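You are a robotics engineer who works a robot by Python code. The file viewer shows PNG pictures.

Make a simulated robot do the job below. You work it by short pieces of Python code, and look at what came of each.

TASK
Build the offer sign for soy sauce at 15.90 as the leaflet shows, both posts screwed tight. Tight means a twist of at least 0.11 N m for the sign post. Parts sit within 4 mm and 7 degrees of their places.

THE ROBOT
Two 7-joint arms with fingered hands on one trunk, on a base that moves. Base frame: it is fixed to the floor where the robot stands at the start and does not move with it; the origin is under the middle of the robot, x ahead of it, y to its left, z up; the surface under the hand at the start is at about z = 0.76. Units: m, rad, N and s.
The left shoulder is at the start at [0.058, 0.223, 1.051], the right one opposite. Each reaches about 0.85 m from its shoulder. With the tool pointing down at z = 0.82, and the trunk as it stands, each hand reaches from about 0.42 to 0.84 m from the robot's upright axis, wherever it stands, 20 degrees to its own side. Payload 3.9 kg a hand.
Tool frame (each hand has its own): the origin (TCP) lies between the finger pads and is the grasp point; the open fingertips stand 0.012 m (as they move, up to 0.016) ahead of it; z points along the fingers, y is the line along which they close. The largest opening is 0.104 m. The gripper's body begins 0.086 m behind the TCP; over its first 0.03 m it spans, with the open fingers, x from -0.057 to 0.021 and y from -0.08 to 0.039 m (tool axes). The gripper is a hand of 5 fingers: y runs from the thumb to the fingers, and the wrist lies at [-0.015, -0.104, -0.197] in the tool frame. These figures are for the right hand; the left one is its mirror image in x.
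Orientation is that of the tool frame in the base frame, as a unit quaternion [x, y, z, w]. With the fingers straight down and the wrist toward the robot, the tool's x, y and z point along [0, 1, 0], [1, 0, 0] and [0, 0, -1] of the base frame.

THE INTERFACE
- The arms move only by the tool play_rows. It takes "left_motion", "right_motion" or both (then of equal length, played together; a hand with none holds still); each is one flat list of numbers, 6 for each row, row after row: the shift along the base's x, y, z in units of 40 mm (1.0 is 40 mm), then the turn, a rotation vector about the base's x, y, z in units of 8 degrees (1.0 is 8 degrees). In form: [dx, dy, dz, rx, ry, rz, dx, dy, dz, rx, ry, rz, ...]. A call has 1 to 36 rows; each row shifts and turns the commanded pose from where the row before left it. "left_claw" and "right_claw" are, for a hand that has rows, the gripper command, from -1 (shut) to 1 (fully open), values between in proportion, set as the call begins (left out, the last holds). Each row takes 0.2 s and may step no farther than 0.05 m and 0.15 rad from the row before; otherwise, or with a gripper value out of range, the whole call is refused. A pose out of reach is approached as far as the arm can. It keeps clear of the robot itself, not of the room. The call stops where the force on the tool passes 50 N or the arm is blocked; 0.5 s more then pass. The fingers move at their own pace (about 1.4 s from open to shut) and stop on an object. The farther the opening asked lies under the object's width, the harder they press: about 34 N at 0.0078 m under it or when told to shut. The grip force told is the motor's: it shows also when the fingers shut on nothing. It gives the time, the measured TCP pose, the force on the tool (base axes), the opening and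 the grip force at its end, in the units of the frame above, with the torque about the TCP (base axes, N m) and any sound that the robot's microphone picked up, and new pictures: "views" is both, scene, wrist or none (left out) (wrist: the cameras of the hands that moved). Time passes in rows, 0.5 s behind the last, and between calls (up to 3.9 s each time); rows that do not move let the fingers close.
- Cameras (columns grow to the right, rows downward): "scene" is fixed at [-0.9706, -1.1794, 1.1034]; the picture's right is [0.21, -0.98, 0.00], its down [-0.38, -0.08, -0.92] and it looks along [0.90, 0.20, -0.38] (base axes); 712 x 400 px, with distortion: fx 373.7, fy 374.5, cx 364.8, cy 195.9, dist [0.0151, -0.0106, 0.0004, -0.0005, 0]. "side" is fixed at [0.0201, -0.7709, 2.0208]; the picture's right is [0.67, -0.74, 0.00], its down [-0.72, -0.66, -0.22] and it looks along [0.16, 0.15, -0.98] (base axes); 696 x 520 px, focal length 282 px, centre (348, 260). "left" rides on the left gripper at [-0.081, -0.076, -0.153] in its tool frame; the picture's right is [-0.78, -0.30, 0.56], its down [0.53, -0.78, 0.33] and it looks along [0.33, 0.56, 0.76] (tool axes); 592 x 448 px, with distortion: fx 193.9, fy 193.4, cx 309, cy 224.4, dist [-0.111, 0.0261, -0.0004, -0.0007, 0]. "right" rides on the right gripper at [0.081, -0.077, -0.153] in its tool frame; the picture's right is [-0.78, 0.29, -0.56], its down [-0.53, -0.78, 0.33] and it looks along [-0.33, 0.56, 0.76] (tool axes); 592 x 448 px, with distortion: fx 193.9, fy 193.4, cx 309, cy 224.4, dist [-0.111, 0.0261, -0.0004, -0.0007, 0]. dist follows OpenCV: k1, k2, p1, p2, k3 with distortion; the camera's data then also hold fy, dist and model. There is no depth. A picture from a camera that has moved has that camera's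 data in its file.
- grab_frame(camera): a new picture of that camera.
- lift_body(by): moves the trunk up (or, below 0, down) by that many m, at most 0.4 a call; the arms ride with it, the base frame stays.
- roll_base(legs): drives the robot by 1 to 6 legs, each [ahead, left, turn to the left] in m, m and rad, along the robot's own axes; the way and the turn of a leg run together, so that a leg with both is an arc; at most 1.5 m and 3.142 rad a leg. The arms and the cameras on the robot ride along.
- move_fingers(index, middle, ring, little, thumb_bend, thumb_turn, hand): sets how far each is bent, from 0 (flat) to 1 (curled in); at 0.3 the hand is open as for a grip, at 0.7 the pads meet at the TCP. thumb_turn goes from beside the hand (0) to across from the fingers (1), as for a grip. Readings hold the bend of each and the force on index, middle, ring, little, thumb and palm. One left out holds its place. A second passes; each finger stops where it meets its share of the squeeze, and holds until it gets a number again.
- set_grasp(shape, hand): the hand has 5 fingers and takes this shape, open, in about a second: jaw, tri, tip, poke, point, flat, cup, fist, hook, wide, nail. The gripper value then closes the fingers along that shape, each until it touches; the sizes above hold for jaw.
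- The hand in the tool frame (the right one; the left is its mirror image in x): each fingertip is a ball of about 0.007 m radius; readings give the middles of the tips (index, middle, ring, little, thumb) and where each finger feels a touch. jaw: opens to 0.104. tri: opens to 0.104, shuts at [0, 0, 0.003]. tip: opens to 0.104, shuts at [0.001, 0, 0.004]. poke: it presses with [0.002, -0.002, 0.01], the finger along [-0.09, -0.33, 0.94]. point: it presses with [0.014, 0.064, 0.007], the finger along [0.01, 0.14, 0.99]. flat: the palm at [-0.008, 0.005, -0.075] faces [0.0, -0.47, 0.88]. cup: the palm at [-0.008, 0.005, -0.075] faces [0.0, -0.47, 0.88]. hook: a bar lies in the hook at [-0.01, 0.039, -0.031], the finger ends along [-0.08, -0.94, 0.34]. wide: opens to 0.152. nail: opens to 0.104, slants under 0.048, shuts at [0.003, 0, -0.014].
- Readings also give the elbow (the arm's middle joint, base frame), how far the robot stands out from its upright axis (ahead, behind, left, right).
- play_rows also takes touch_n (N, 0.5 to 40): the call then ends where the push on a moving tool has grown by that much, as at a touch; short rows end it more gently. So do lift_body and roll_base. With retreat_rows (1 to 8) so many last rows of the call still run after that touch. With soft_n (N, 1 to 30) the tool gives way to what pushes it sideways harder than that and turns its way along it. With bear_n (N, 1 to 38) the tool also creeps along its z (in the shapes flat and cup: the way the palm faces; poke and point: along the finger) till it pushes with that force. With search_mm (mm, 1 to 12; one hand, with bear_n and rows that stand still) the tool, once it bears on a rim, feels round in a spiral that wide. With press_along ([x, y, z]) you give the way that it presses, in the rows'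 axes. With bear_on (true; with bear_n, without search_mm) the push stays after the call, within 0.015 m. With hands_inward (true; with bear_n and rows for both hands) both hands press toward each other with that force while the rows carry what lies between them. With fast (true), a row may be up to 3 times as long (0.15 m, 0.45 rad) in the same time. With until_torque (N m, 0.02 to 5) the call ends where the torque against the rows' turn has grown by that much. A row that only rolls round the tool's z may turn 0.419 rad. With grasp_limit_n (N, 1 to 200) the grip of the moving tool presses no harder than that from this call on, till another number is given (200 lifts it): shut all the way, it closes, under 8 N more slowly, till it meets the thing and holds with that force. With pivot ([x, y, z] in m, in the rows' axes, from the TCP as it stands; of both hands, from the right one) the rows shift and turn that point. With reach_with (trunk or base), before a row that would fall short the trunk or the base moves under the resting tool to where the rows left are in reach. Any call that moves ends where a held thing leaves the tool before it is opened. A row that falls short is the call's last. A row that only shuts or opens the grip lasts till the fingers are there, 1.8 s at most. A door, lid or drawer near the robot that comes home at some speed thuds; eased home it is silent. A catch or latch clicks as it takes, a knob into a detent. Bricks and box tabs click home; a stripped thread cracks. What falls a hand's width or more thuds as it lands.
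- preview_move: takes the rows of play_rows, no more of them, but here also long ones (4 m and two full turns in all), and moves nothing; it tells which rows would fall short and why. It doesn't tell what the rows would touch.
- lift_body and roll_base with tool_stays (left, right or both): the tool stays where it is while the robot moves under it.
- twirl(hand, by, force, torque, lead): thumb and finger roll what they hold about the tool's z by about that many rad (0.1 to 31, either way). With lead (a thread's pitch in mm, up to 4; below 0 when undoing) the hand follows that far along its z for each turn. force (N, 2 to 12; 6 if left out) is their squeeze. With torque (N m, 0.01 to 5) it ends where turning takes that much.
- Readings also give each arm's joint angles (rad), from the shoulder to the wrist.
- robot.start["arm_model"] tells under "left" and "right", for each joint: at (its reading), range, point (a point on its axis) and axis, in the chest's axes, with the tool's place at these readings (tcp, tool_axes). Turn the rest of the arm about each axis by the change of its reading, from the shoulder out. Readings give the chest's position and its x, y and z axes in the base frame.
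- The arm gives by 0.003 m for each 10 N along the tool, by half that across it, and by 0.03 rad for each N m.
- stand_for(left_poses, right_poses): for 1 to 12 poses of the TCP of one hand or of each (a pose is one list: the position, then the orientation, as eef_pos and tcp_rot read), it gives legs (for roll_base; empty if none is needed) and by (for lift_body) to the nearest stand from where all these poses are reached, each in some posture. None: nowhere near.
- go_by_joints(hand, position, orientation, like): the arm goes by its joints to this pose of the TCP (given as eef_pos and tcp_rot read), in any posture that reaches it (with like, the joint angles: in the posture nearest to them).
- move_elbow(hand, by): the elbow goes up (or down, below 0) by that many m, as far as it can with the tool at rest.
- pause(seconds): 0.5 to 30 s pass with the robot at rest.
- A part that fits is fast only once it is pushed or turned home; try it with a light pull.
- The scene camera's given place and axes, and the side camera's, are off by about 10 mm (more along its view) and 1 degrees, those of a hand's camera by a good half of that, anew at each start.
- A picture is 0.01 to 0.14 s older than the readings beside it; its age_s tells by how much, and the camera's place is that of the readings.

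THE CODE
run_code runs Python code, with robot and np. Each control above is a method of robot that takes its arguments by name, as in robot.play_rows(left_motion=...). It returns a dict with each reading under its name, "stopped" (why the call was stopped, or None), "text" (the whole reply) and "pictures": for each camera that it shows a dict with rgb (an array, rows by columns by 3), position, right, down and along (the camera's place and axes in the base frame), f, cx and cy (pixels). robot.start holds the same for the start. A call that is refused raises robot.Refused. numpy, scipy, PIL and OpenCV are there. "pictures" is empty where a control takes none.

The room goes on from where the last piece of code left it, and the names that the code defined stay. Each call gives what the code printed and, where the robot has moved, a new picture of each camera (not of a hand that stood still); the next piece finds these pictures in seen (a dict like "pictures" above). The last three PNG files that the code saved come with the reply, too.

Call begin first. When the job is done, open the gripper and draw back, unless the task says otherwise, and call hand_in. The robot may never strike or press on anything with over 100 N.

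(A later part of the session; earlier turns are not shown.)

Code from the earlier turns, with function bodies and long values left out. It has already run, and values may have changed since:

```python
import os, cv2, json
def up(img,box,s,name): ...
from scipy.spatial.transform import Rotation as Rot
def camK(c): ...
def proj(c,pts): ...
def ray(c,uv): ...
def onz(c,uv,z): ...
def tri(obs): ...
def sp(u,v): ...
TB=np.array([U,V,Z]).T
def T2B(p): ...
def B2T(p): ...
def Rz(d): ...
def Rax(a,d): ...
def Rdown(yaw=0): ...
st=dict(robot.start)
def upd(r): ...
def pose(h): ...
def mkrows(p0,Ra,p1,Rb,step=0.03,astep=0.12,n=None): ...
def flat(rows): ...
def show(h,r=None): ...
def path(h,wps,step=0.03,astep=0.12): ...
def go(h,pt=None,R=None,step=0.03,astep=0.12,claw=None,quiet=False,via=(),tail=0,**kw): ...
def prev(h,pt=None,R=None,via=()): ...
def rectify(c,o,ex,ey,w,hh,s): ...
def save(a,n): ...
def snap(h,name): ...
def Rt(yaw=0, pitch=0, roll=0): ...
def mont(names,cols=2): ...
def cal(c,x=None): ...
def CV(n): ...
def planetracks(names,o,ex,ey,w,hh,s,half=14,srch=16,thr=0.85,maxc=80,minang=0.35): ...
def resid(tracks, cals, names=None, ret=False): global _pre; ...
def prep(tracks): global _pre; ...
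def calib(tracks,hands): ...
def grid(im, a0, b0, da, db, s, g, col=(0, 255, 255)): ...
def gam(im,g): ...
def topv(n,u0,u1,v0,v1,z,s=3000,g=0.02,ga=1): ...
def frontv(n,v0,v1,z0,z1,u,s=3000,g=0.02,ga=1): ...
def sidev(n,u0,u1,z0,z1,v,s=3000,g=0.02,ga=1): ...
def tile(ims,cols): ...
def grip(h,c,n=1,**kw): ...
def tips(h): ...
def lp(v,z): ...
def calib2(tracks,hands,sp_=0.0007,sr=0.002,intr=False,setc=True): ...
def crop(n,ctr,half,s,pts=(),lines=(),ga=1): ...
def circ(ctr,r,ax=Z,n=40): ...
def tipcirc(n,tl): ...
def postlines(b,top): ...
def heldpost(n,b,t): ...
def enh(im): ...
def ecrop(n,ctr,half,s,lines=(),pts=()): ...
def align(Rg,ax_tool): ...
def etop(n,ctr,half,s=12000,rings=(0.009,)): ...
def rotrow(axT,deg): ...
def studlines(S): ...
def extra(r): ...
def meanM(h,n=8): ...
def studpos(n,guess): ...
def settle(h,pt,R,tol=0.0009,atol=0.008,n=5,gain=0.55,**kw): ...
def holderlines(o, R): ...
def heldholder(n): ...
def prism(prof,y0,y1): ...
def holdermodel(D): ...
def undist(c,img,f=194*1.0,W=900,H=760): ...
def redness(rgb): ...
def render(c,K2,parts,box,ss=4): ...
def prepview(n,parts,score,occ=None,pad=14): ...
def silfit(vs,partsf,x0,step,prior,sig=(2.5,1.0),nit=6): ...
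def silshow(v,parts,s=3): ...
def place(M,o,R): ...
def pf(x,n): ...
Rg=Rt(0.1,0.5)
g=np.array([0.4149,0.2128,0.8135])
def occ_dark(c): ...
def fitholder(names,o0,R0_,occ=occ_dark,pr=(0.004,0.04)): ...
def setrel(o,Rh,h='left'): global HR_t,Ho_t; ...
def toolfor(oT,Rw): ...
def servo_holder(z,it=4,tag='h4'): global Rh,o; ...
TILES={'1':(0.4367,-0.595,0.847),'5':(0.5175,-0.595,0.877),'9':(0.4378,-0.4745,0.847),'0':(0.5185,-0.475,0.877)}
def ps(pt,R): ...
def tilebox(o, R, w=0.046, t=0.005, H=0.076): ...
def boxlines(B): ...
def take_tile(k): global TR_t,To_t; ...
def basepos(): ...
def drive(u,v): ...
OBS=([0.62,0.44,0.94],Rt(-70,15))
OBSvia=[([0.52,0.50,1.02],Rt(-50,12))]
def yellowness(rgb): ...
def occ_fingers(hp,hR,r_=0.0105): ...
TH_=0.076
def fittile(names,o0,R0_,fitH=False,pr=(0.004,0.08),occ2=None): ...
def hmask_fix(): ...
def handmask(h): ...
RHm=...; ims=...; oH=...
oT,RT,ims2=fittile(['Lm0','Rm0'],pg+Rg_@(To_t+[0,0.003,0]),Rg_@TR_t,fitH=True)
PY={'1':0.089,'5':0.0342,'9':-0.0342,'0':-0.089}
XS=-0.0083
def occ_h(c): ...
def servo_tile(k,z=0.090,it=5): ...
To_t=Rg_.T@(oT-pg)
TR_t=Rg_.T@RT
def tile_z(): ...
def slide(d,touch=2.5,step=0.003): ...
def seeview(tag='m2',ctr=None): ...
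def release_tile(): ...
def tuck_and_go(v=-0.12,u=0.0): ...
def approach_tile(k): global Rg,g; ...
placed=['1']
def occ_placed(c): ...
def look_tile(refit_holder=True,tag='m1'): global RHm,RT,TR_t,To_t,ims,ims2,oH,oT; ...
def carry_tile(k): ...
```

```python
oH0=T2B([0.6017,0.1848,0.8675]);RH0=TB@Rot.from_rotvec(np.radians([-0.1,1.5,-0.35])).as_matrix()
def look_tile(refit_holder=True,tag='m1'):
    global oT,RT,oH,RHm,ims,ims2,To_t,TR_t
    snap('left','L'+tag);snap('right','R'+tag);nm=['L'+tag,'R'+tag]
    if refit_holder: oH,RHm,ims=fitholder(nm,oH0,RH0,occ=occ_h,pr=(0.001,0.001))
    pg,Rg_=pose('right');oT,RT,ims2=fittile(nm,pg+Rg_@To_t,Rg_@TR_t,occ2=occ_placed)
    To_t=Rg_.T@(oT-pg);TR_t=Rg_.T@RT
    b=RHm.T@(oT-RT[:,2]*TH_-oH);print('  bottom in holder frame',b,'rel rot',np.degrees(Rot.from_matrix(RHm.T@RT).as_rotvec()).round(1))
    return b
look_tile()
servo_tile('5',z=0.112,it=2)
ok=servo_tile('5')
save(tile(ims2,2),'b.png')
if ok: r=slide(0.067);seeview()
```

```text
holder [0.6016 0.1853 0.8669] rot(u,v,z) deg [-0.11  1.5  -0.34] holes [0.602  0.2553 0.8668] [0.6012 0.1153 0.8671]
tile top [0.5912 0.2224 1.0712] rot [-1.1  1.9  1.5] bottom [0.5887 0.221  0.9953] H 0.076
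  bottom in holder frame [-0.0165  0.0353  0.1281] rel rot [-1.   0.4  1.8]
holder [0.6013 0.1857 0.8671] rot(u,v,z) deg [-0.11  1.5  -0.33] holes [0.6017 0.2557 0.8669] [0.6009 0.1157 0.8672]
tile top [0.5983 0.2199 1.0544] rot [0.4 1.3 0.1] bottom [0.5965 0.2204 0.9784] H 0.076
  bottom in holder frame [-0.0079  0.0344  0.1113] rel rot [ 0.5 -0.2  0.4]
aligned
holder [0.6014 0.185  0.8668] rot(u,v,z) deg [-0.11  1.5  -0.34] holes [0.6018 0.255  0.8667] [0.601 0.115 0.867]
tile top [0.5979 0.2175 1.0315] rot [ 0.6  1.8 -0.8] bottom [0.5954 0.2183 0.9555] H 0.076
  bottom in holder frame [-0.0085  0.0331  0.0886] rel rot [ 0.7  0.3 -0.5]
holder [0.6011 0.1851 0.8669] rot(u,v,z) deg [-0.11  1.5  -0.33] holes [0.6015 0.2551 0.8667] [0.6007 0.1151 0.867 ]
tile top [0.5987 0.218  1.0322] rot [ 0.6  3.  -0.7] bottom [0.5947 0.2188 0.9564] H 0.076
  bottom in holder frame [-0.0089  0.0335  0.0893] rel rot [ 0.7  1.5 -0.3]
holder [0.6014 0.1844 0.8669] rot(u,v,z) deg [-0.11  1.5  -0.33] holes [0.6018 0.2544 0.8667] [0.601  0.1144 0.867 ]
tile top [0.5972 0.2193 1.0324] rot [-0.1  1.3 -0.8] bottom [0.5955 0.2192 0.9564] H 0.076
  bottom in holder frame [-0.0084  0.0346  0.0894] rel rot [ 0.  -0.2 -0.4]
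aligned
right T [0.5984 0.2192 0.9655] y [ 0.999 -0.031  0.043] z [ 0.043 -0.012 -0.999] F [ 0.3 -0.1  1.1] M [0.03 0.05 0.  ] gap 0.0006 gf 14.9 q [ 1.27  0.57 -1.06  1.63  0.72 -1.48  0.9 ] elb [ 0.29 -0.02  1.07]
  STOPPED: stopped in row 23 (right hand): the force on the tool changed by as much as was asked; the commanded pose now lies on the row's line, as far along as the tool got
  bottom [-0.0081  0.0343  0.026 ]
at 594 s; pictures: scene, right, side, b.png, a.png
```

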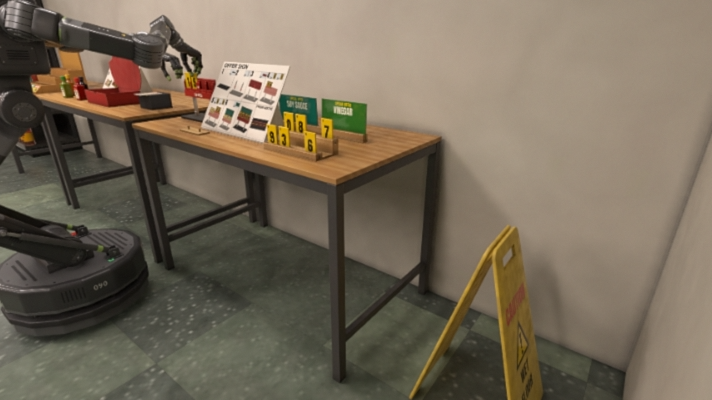

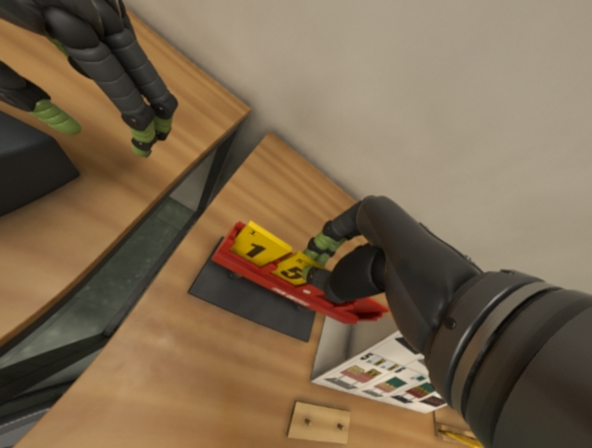

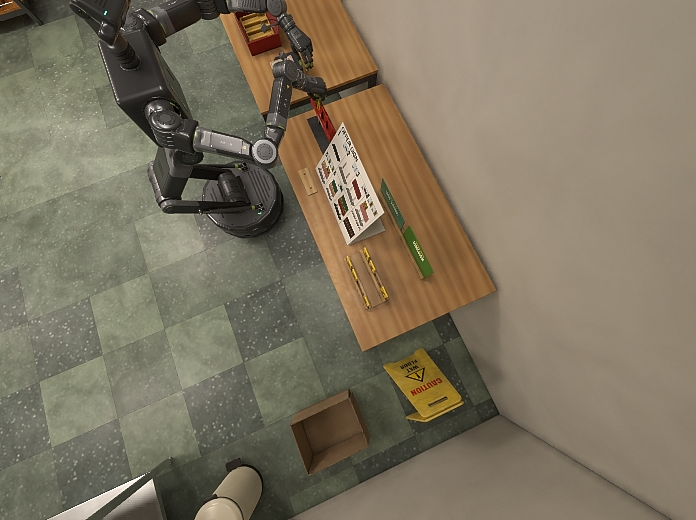

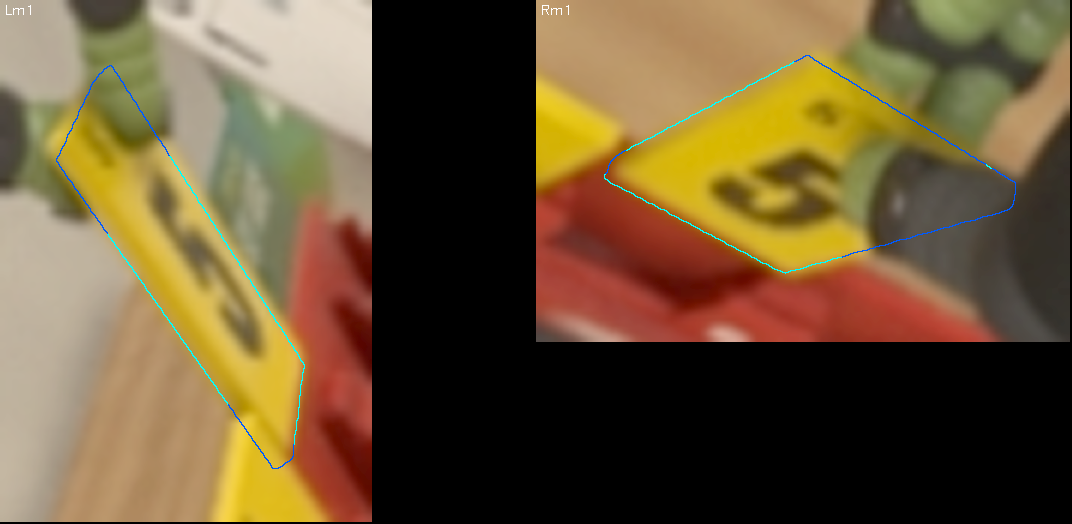

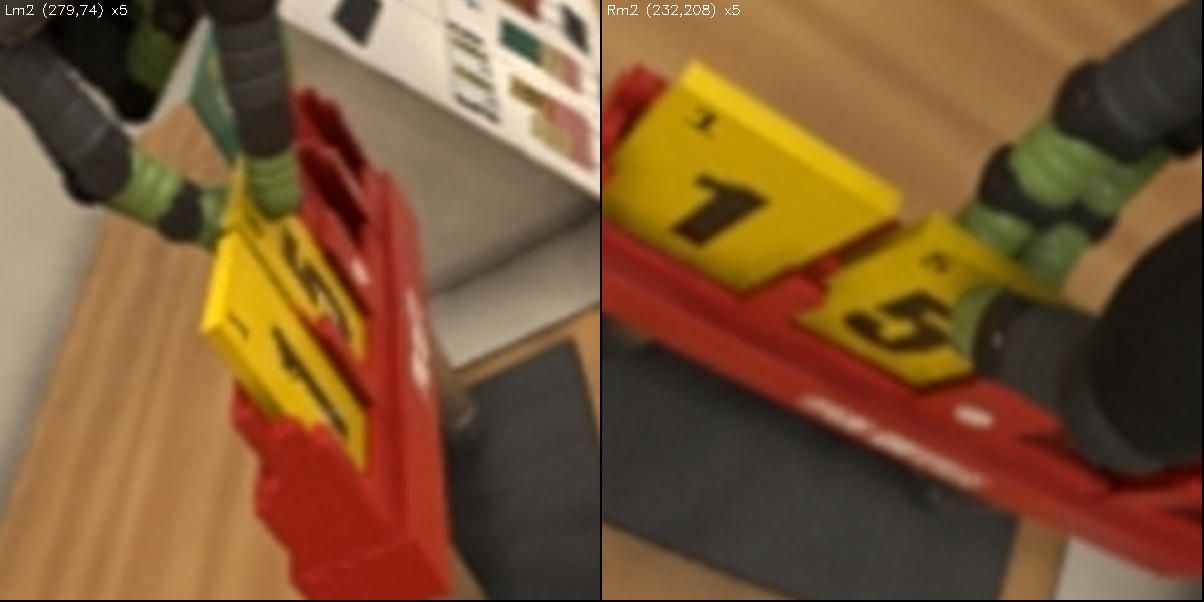

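```python
def release_tile():
    grip('right',-0.55,4)
    p=B2T(pose('right')[0])
    go('right',p+[0,0,0.055],None,step=0.012,quiet=True)
    go('right',[0.46,0.08,1.04],Rt(-0.5,8),via=[([0.50,max(p[1],0.12),1.04],None)])
    snap('right','Rn');snap('left','Ln')
    save(frontv('Rn',0.05,0.32,0.85,0.99,0.594,4000,0.01),'c.png')
release_tile();placed.append('5')
tuck_and_go(-0.05)
approach_tile('9')
```

```text
right T [0.4589 0.0817 1.0399] y [ 0.99  -0.009  0.139] z [ 0.139 -0.003 -0.99 ] F [ 0.4 -0.8  0.2] M [-0.02  0.    0.01] gap 0.0236 gf 0.0 q [ 1.13  1.21 -0.78  2.22  1.01 -1.45  0.88] elb [ 0.15 -0.15  1.11]
base (array([ 0.0058, -0.0617]), -0.416) None
right T [ 0.438  -0.4738  0.8813] y [ 1.    -0.015  0.014] z [ 0.014  0.    -1.   ] F [ 0.2 -0.7  0.4] M [-0.04  0.01 -0.01] gap 0.0287 gf 0.0 q [ 0.71  1.51 -0.92  2.    1.   -0.81  0.72] elb [ 0.06 -0.61  1.14]
right T [ 0.4375 -0.4765  0.8399] y [ 1.    -0.015  0.015] z [ 0.015 -0.003 -1.   ] F [ 0.8 -0.6 -0.2] M [-0.02  0.01  0.01] gap 0.0287 gf 0.0 q [ 0.65  1.47 -0.96  1.96  0.89 -0.74  0.77] elb [ 0.07 -0.61  1.13]
right T [ 0.4375 -0.4751  0.8411] y [ 1.    -0.01   0.019] z [ 0.019 -0.003 -1.   ] F [ 0.  -0.3  0.2] M [-0.03 -0.01  0.04] gap 0.0287 gf 0.0 q [ 0.65  1.47 -0.96  1.96  0.88 -0.74  0.78] elb [ 0.07 -0.61  1.13]
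at 618 s; pictures: scene, right, left, side, c.png, a.png
```

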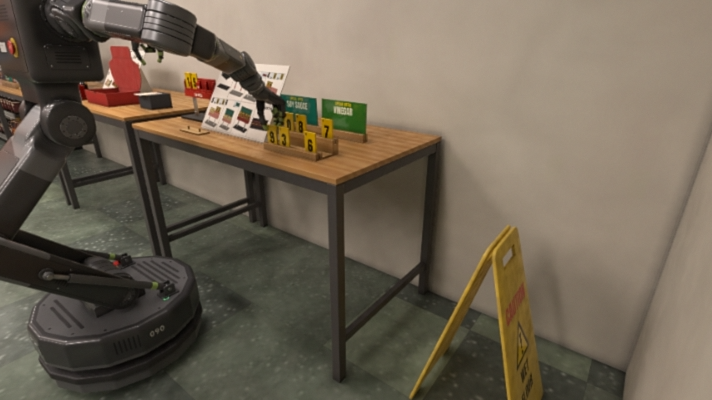

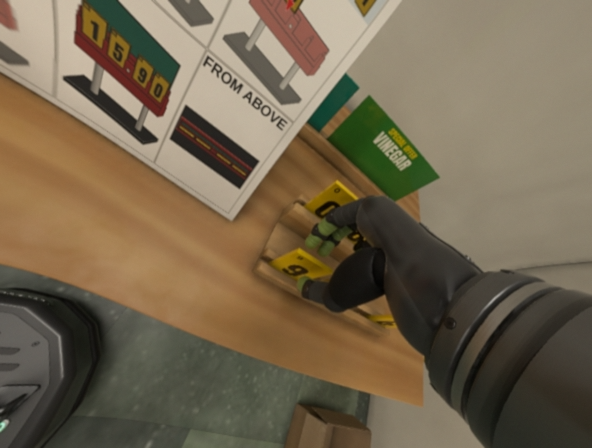

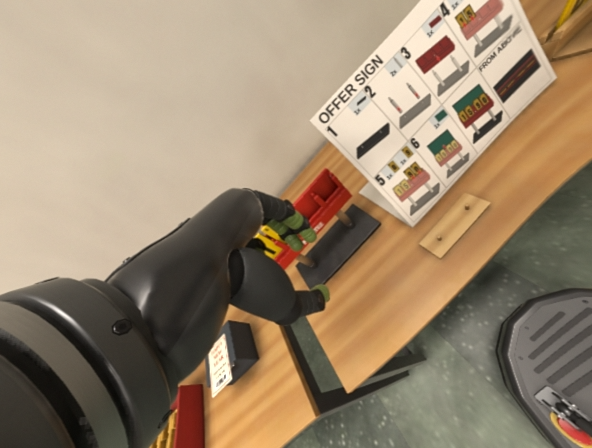

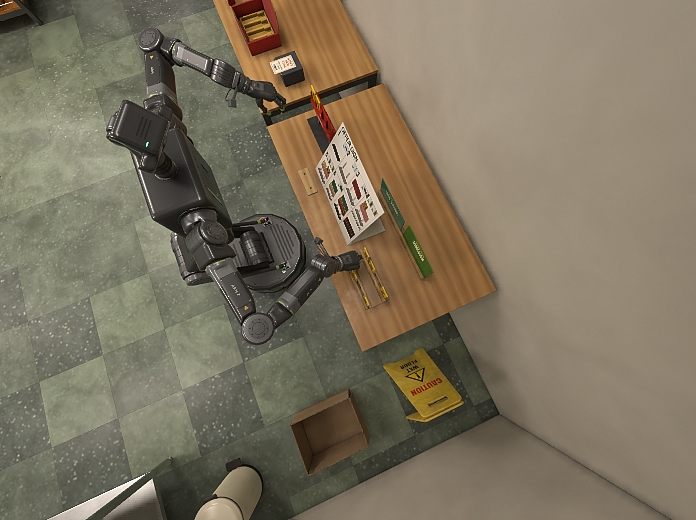

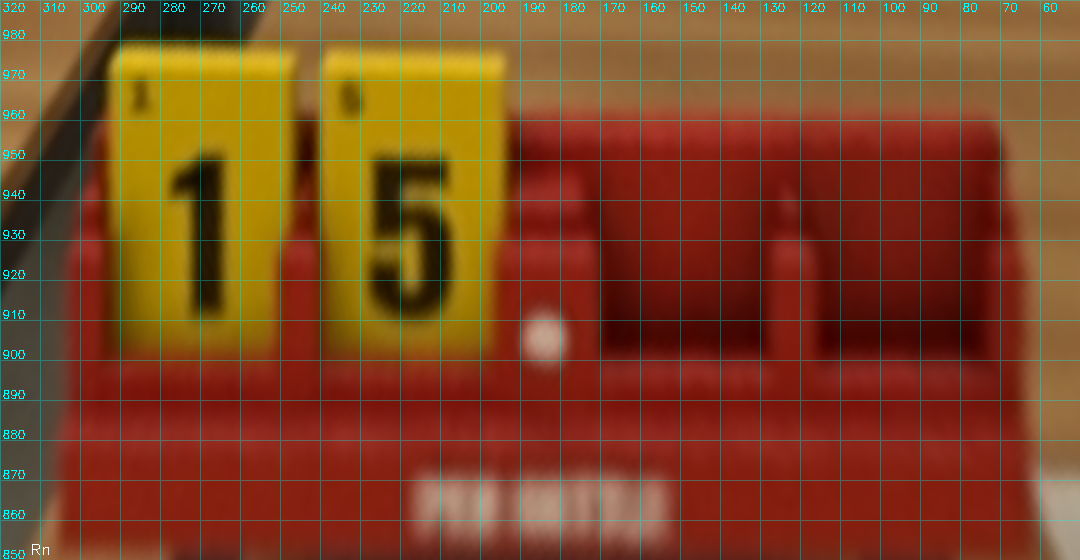

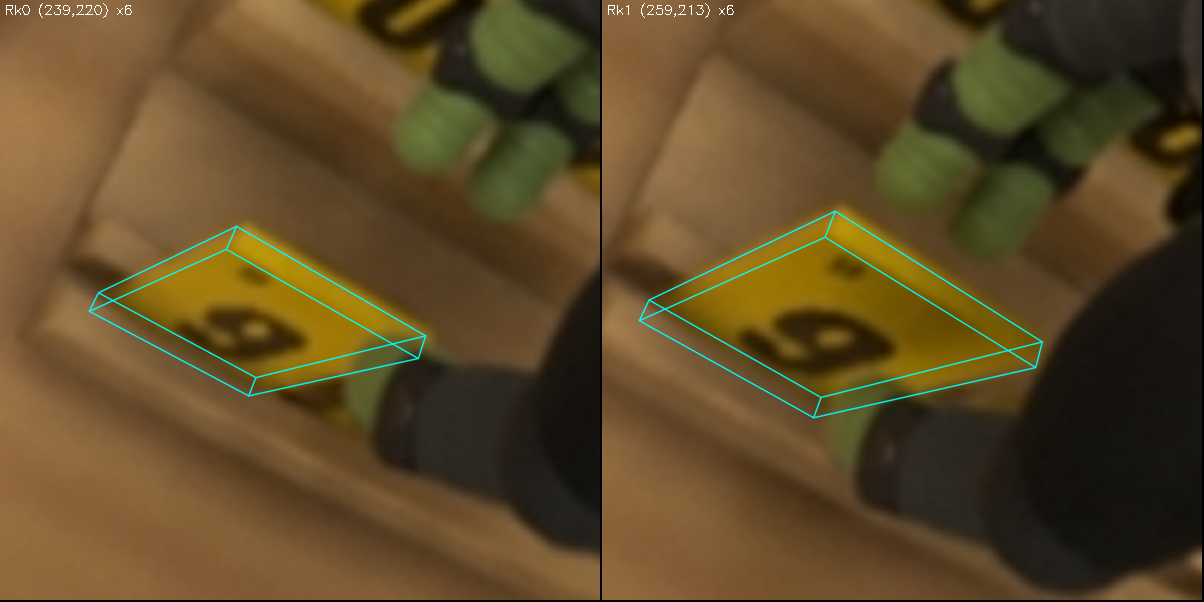

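```python
take_tile('9')
OBS=([0.55,0.39,0.95],Rt(-62,20));OBSvia=[([0.48,0.48,1.02],Rt(-50,12))]
if st['right_touch'][4] is not None and B2T(st['right_eef_pos'])[2]>0.93: carry_tile('9')
```

```text
right tri gap 0.0002 gf 15.2 ff [7.7, 6.9, 0.0, 0.0, 14.3, 0.1] tips [[0.0093, 0.005, 0.0041], [-0.0078, 0.006, 0.0032], [-0.0253, -0.0058, -0.0649], [-0.0359, -0.0062, -0.0703], [-0.0001, -0.0094, 0.003]]
[[0.0087, 0.0005, 0.0045], [-0.0086, 0.0007, 0.0045], None, None, [0.0006, -0.0038, 0.0031]] [ 0.1869 -0.0256  0.07  ]
[ 0.4367 -0.4739  0.8489] mean [-0.01 -0.1  -0.18] None
[ 0.4373 -0.4732  0.8551] mean [-0.12 -0.36 -0.29] None
[ 0.4379 -0.4741  0.8625] mean [ 0.05  0.04 -0.2 ] None
[ 0.4376 -0.4721  0.8707] mean [ 0.16 -0.45  0.09] None
right T [ 0.4361 -0.4769  0.9508] y [ 1.    -0.01   0.019] z [ 0.019 -0.    -1.   ] F [ 0.3 -0.3 -0.3] M [0.01 0.   0.01] gap 0.0001 gf 14.8 q [ 0.8   1.56 -0.8   2.04  1.18 -0.96  0.61] elb [ 0.05 -0.61  1.16]
right tri gap 0.0001 gf 14.8 ff [7.7, 6.7, 0.0, 0.1, 14.4, 0.0] tips [[0.0083, 0.0068, 0.0047], [-0.0109, 0.0049, 0.0044], [-0.0254, -0.0042, -0.0651], [-0.0359, -0.0062, -0.0703], [0.0, -0.0084, 0.0028]]
[[0.0081, 0.0016, 0.0037], [-0.0096, 0.0007, 0.0024], None, None, [0.0001, -0.0051, 0.0024]]
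base (array([-0.0072,  0.3688]), -0.421) None
right T [0.5922 0.1526 1.066 ] y [ 1.    -0.01   0.016] z [ 0.016 -0.001 -1.   ] F [ 1.   0.5 -0.3] M [-0.03  0.02  0.  ] gap 0.0 gf 15.5 q [ 1.4   0.65 -0.9   1.58  0.9  -1.61  0.68] elb [ 0.29 -0.04  1.11]
right tri gap 0.0 gf 15.5 ff [7.5, 6.9, 0.0, 0.1, 14.4, 0.0] tips [[0.007, 0.0051, 0.0043], [-0.0091, 0.0059, 0.0033], [-0.0254, -0.0042, -0.0651], [-0.0359, -0.0062, -0.0703], [0.0002, -0.0085, 0.0024]]
holder [0.602  0.1844 0.8665] rot(u,v,z) deg [-0.11  1.5  -0.33] holes [0.6024 0.2544 0.8664] [0.6016 0.1145 0.8666]
tile top [0.5909 0.1518 1.0738] rot [-0.8  3.3  5. ] bottom [0.5866 0.1505 0.998 ] H 0.076
  bottom in holder frame [-0.0187 -0.0343  0.131 ] rel rot [-0.8  1.8  5.3]
at 637 s; pictures: scene, right, left, side, a.png, b.png
```

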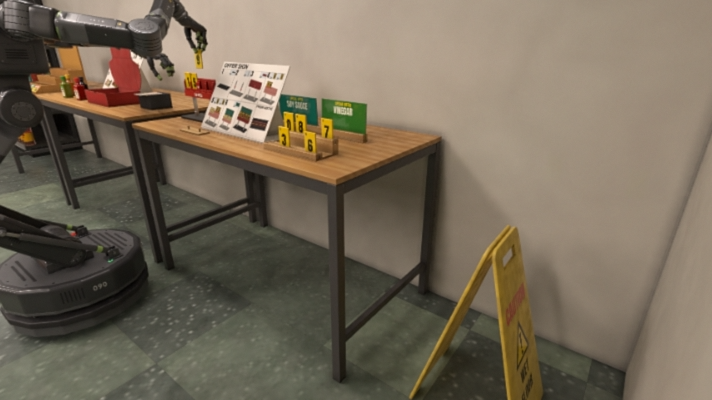

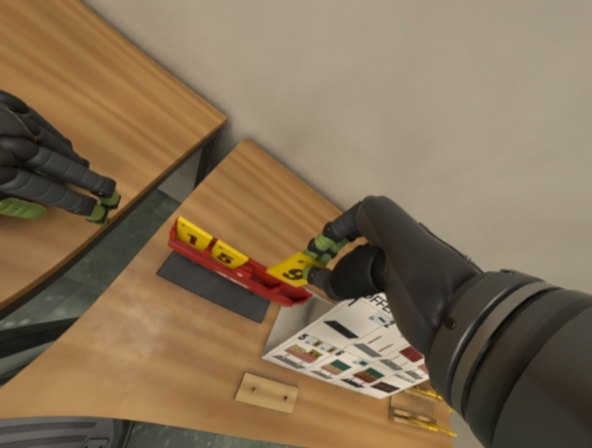

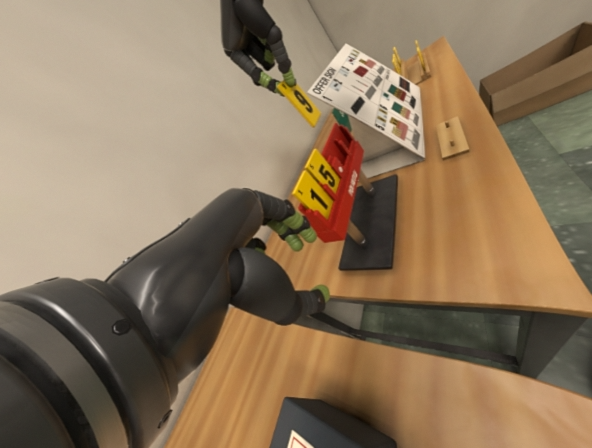

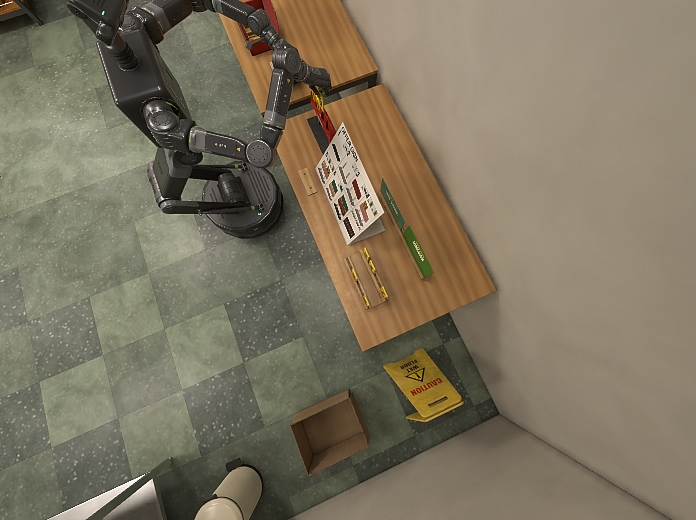

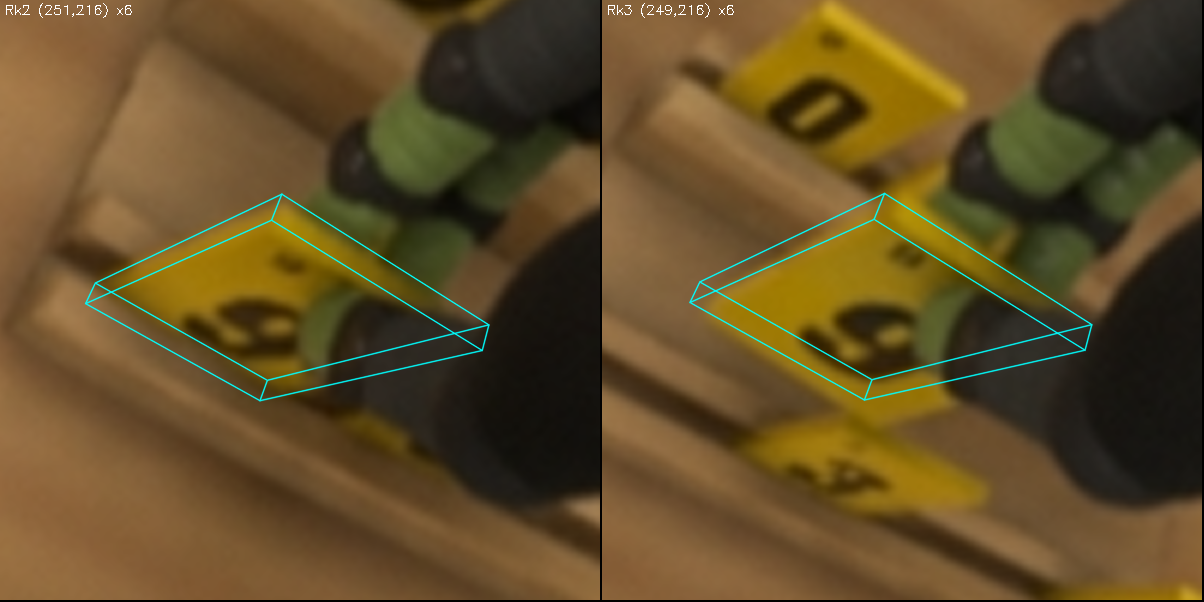

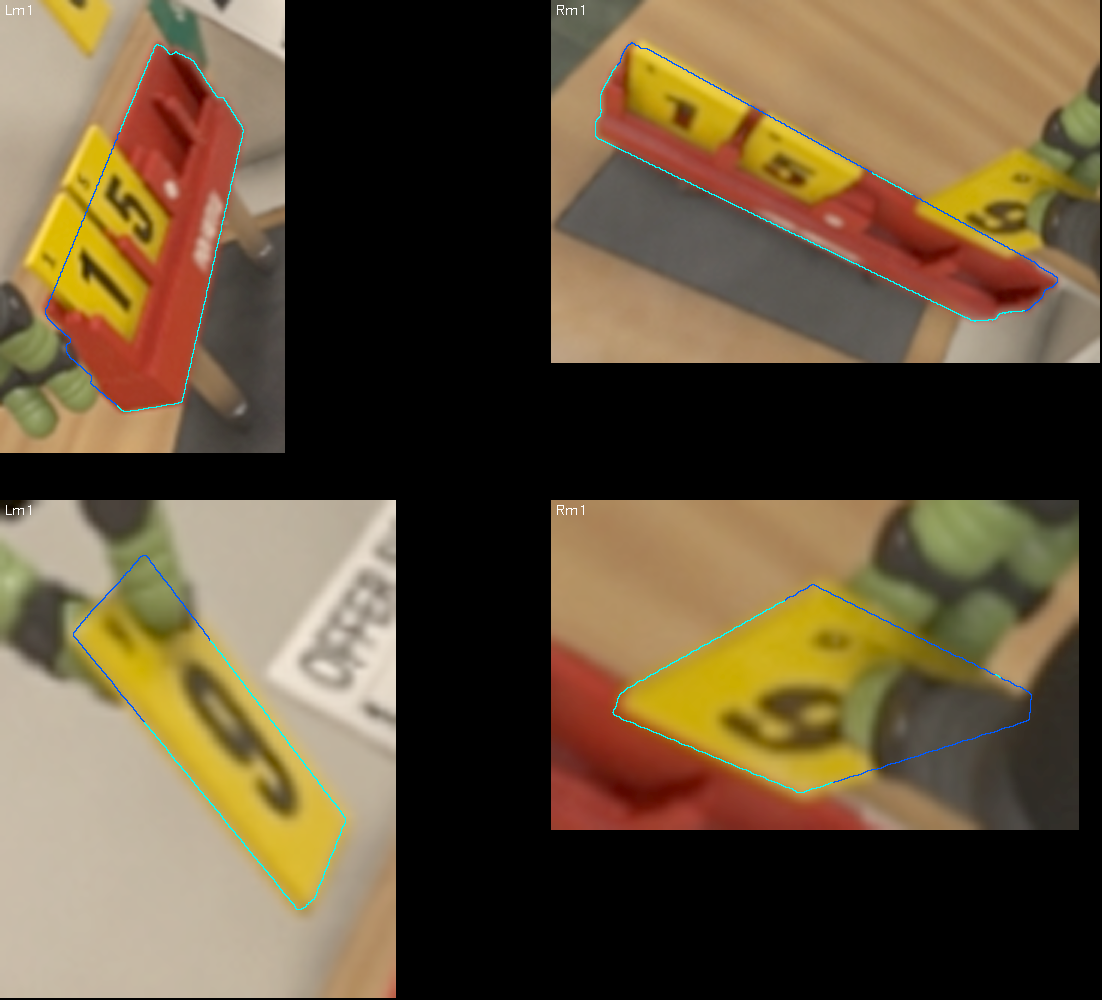

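```python
import inspect
print(pose('right'))
```

```text
(array([ 0.6027, -0.1036,  1.066 ]), array([[ 0.4187,  0.908 ,  0.0143],
       [ 0.9081, -0.4186, -0.0075],
       [-0.0008,  0.0161, -0.9999]]))
at 637 s; pictures: none, as the robot has not moved
```

```python
look_tile()
servo_tile('9',z=0.112,it=2)
ok=servo_tile('9');print(ok)
save(tile(ims+ims2,2),'b.png');seeview()
```

```text
holder [0.6019 0.1845 0.8665] rot(u,v,z) deg [-0.11  1.5  -0.33] holes [0.6023 0.2545 0.8664] [0.6015 0.1145 0.8667]
tile top [0.5916 0.1516 1.0742] rot [-0.4  4.   5.3] bottom [0.5863 0.1508 0.9983] H 0.076
  bottom in holder frame [-0.0188 -0.034   0.1313] rel rot [-0.4  2.5  5.6]
holder [0.6022 0.184  0.8661] rot(u,v,z) deg [-0.11  1.5  -0.34] holes [0.6026 0.254  0.866 ] [0.6018 0.114  0.8662]
tile top [0.6001 0.1497 1.0543] rot [0.6 2.5 1.6] bottom [0.5968 0.1505 0.9784] H 0.076
  bottom in holder frame [-0.0082 -0.0338  0.112 ] rel rot [0.7 1.  1.9]
holder [0.6009 0.1854 0.8672] rot(u,v,z) deg [-0.11  1.51 -0.32] holes [0.6013 0.2554 0.867 ] [0.6006 0.1154 0.8673]
tile top [0.5997 0.1502 1.0545] rot [3.5 2.4 2.4] bottom [0.5964 0.1548 0.9788] H 0.076
  bottom in holder frame [-0.0073 -0.0308  0.1114] rel rot [3.6 0.9 2.8]
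holder [0.6028 0.1846 0.8661] rot(u,v,z) deg [-0.11  1.5  -0.34] holes [0.6033 0.2546 0.866 ] [0.6024 0.1146 0.8663]
tile top [0.5957 0.1509 1.0314] rot [-2.1 -0.6 -3.6] bottom [0.5965 0.1482 0.9554] H 0.076
  bottom in holder frame [-0.0085 -0.0366  0.0891] rel rot [-1.9 -2.2 -3.3]
holder [0.6026 0.1841 0.8659] rot(u,v,z) deg [-0.11  1.5  -0.34] holes [0.603  0.2541 0.8657] [0.6022 0.1141 0.866 ]
tile top [0.5977 0.1496 1.0324] rot [-0.4  1.2 -1.1] bottom [0.5962 0.1492 0.9564] H 0.076
  bottom in holder frame [-0.0086 -0.0351  0.0903] rel rot [-0.2 -0.3 -0.8]
aligned
True
at 641 s; pictures: scene, right, side, b.png, a.png
```

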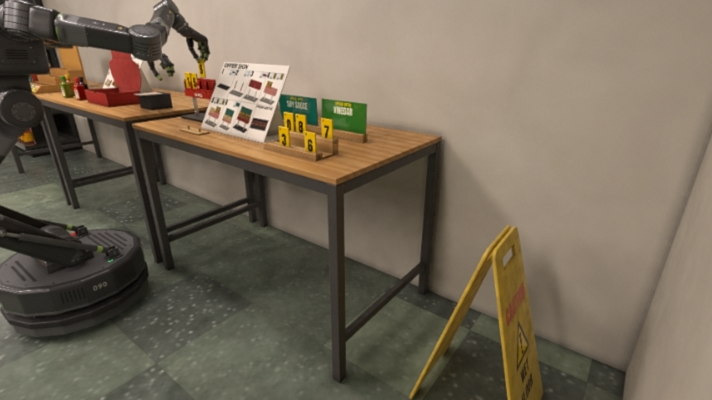

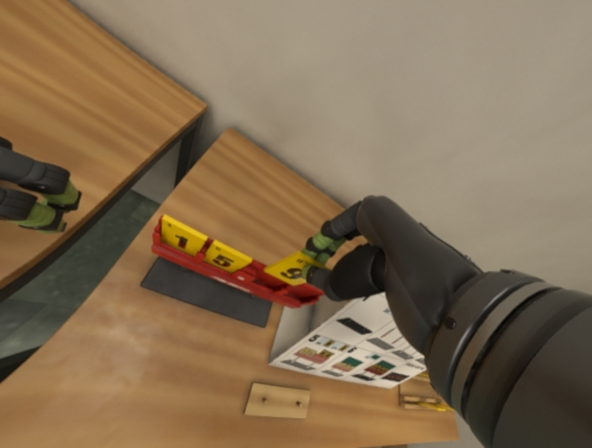

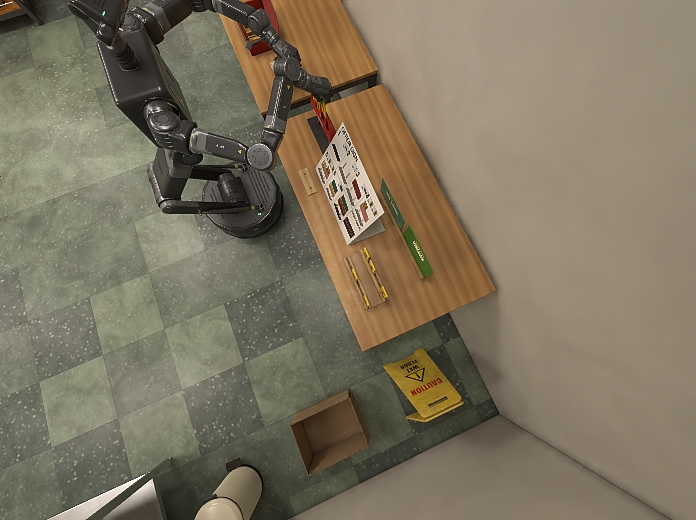

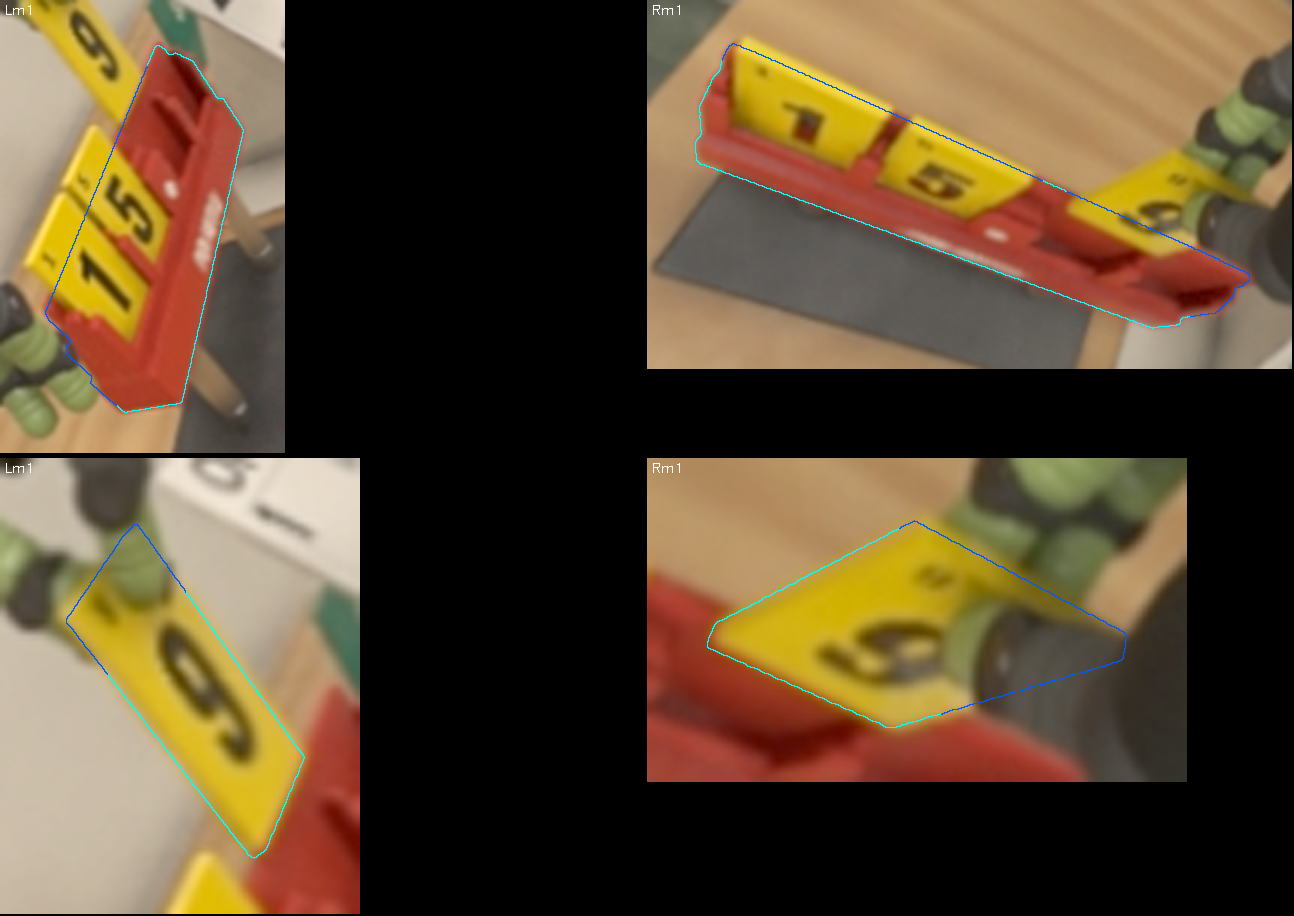

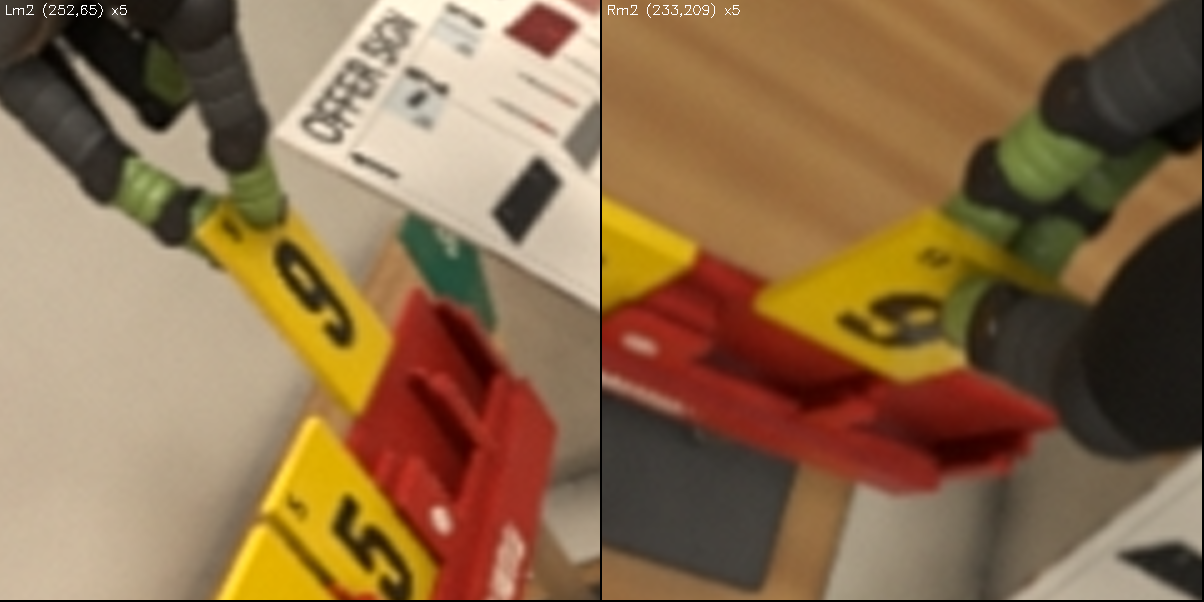

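```python
r=slide(0.067);print(r['stopped']);seeview()
```

```text
right T [0.5965 0.1497 0.9664] y [ 0.994 -0.099  0.053] z [ 0.05  -0.033 -0.998] F [ 0.9 -1.5  2.4] M [0.01 0.02 0.04] gap 0.0 gf 14.9 q [ 1.22  0.68 -0.99  1.65  0.71 -1.46  0.85] elb [ 0.27 -0.05  1.07]
  STOPPED: stopped in row 23 (right hand): the force on the tool changed by as much as was asked; the commanded pose now lies on the row's line, as far along as the tool got
  bottom [-0.0097 -0.0348  0.0286]
stopped in row 23 (right hand): the force on the tool changed by as much as was asked; the commanded pose now lies on the row's line, as far along as the tool got
at 646 s; pictures: scene, right, side, a.png
```

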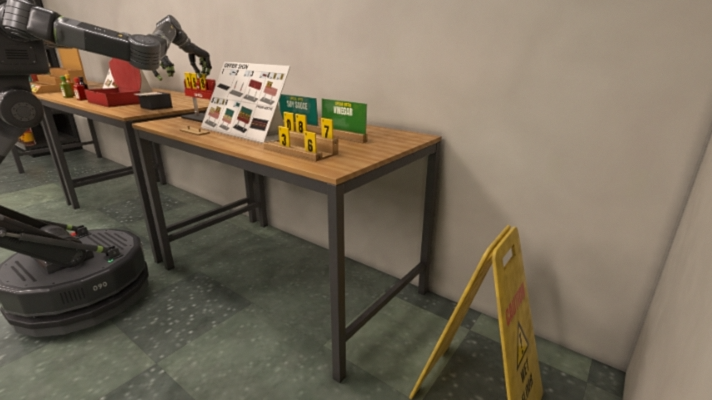

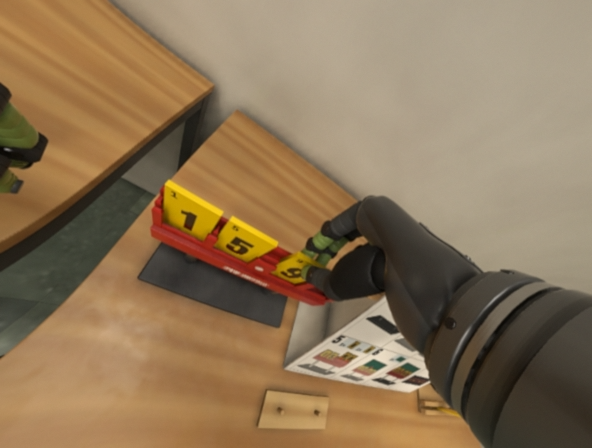

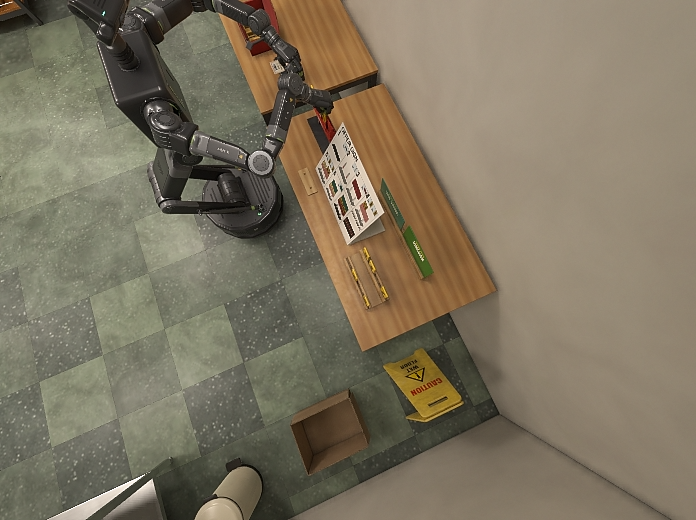

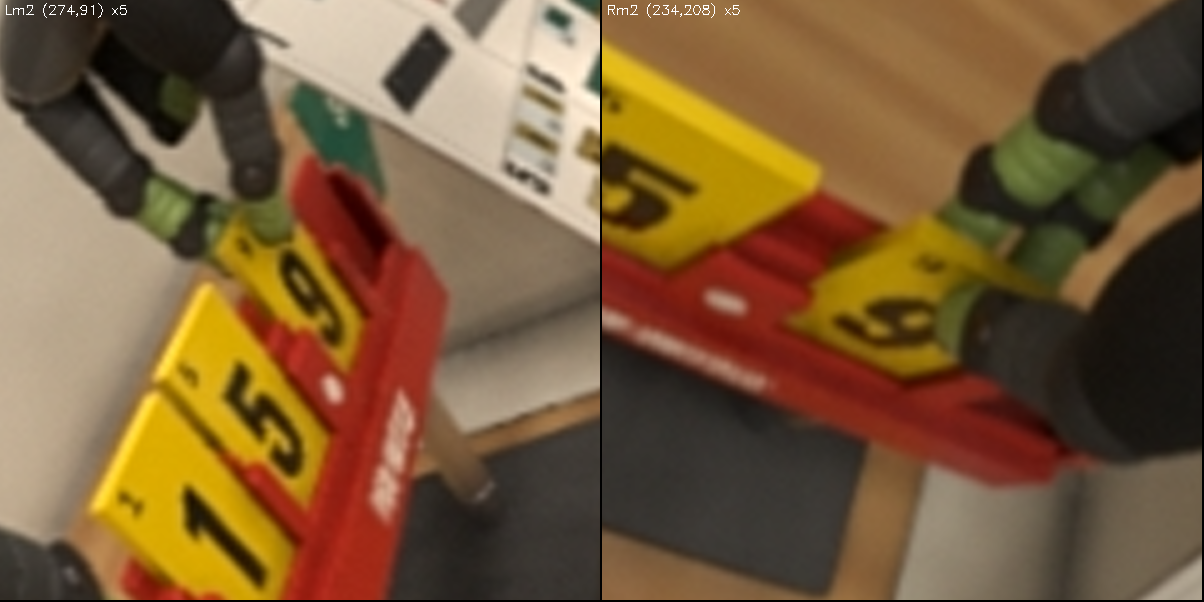

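```python
release_tile(); placed.append('9');print(placed)
```

```text
right T [0.4612 0.0796 1.0399] y [ 0.99  -0.002  0.143] z [ 0.143  0.    -0.99 ] F [0.1 0.6 0.7] M [-0.02 -0.02  0.02] gap 0.023 gf 0.1 q [ 1.1   1.18 -0.74  2.2   0.99 -1.46  0.86] elb [ 0.14 -0.15  1.11]
['1', '5', '9']
at 651 s; pictures: scene, right, side, c.png
```

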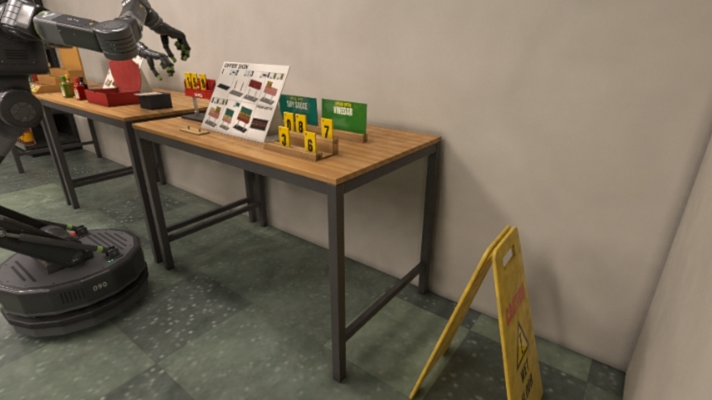

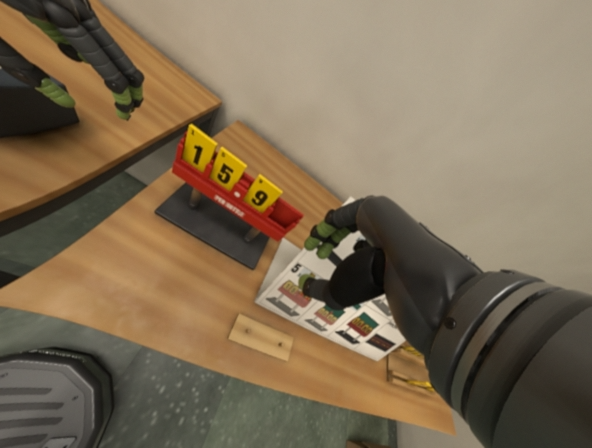

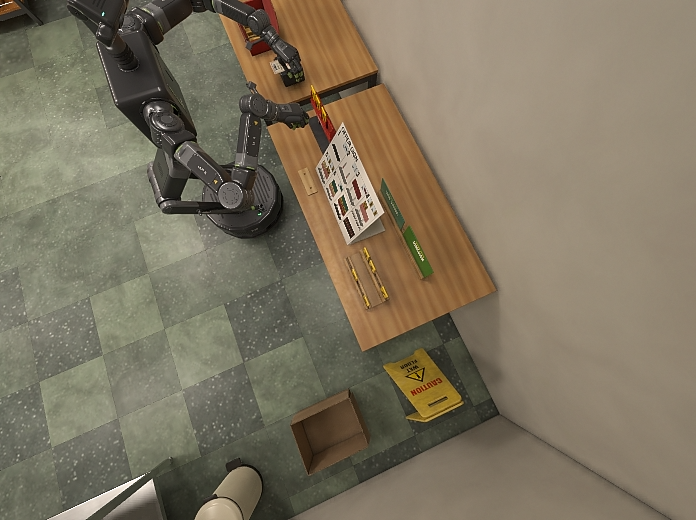

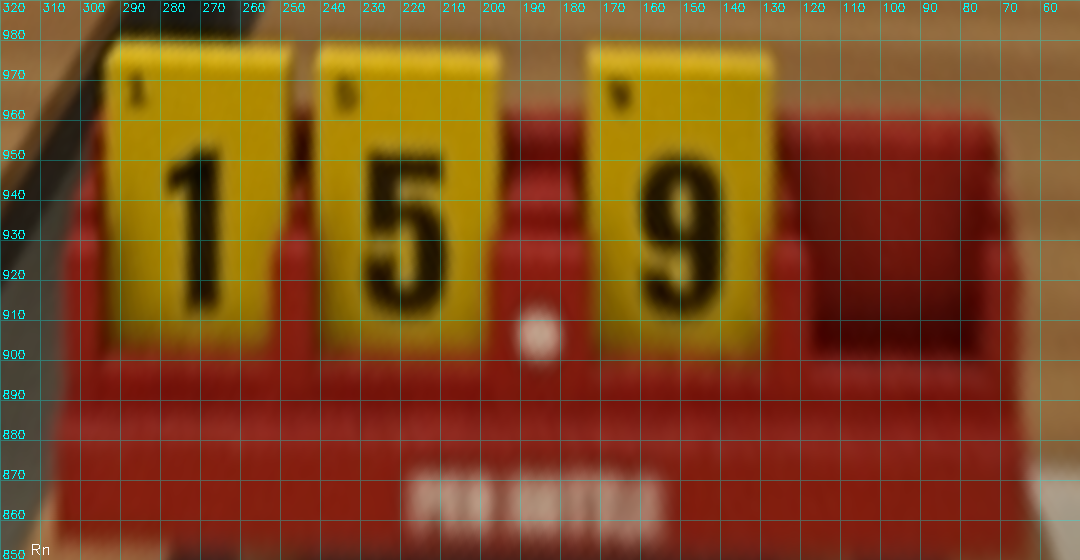

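```python
print(TILES)
r=tuck_and_go(-0.08)
approach_tile('0')
```

```text
{'1': (0.4367, -0.595, 0.847), '5': (0.5175, -0.595, 0.877), '9': (0.4378, -0.4745, 0.847), '0': (0.5185, -0.475, 0.877)}
base (array([ 0.0062, -0.0777]), -0.42) None
right T [ 0.5184 -0.4758  0.9126] y [ 1.    -0.01   0.016] z [ 0.016  0.002 -1.   ] F [-0.5  0.6  0. ] M [-0.01 -0.03  0.04] gap 0.0267 gf 0.1 q [ 0.87  1.22 -0.8   1.79  1.02 -1.08  0.55] elb [ 0.13 -0.61  1.09]
right T [ 0.5163 -0.4762  0.8712] y [ 1.    -0.011  0.021] z [ 0.021 -0.004 -1.   ] F [ 0.9  0.7 -0.2] M [-0.01 -0.01  0.  ] gap 0.0267 gf 0.2 q [ 0.78  1.21 -0.83  1.77  0.95 -0.99  0.58] elb [ 0.13 -0.61  1.07]
right T [ 0.5181 -0.4754  0.8709] y [ 1.    -0.012  0.013] z [ 0.013  0.001 -1.   ] F [ 0.2 -0.2 -0.3] M [-0.02  0.04  0.02] gap 0.0267 gf 0.1 q [ 0.79  1.2  -0.83  1.76  0.96 -0.99  0.57] elb [ 0.13 -0.6   1.07]
at 667 s; pictures: scene, right, left, side, a.png
```

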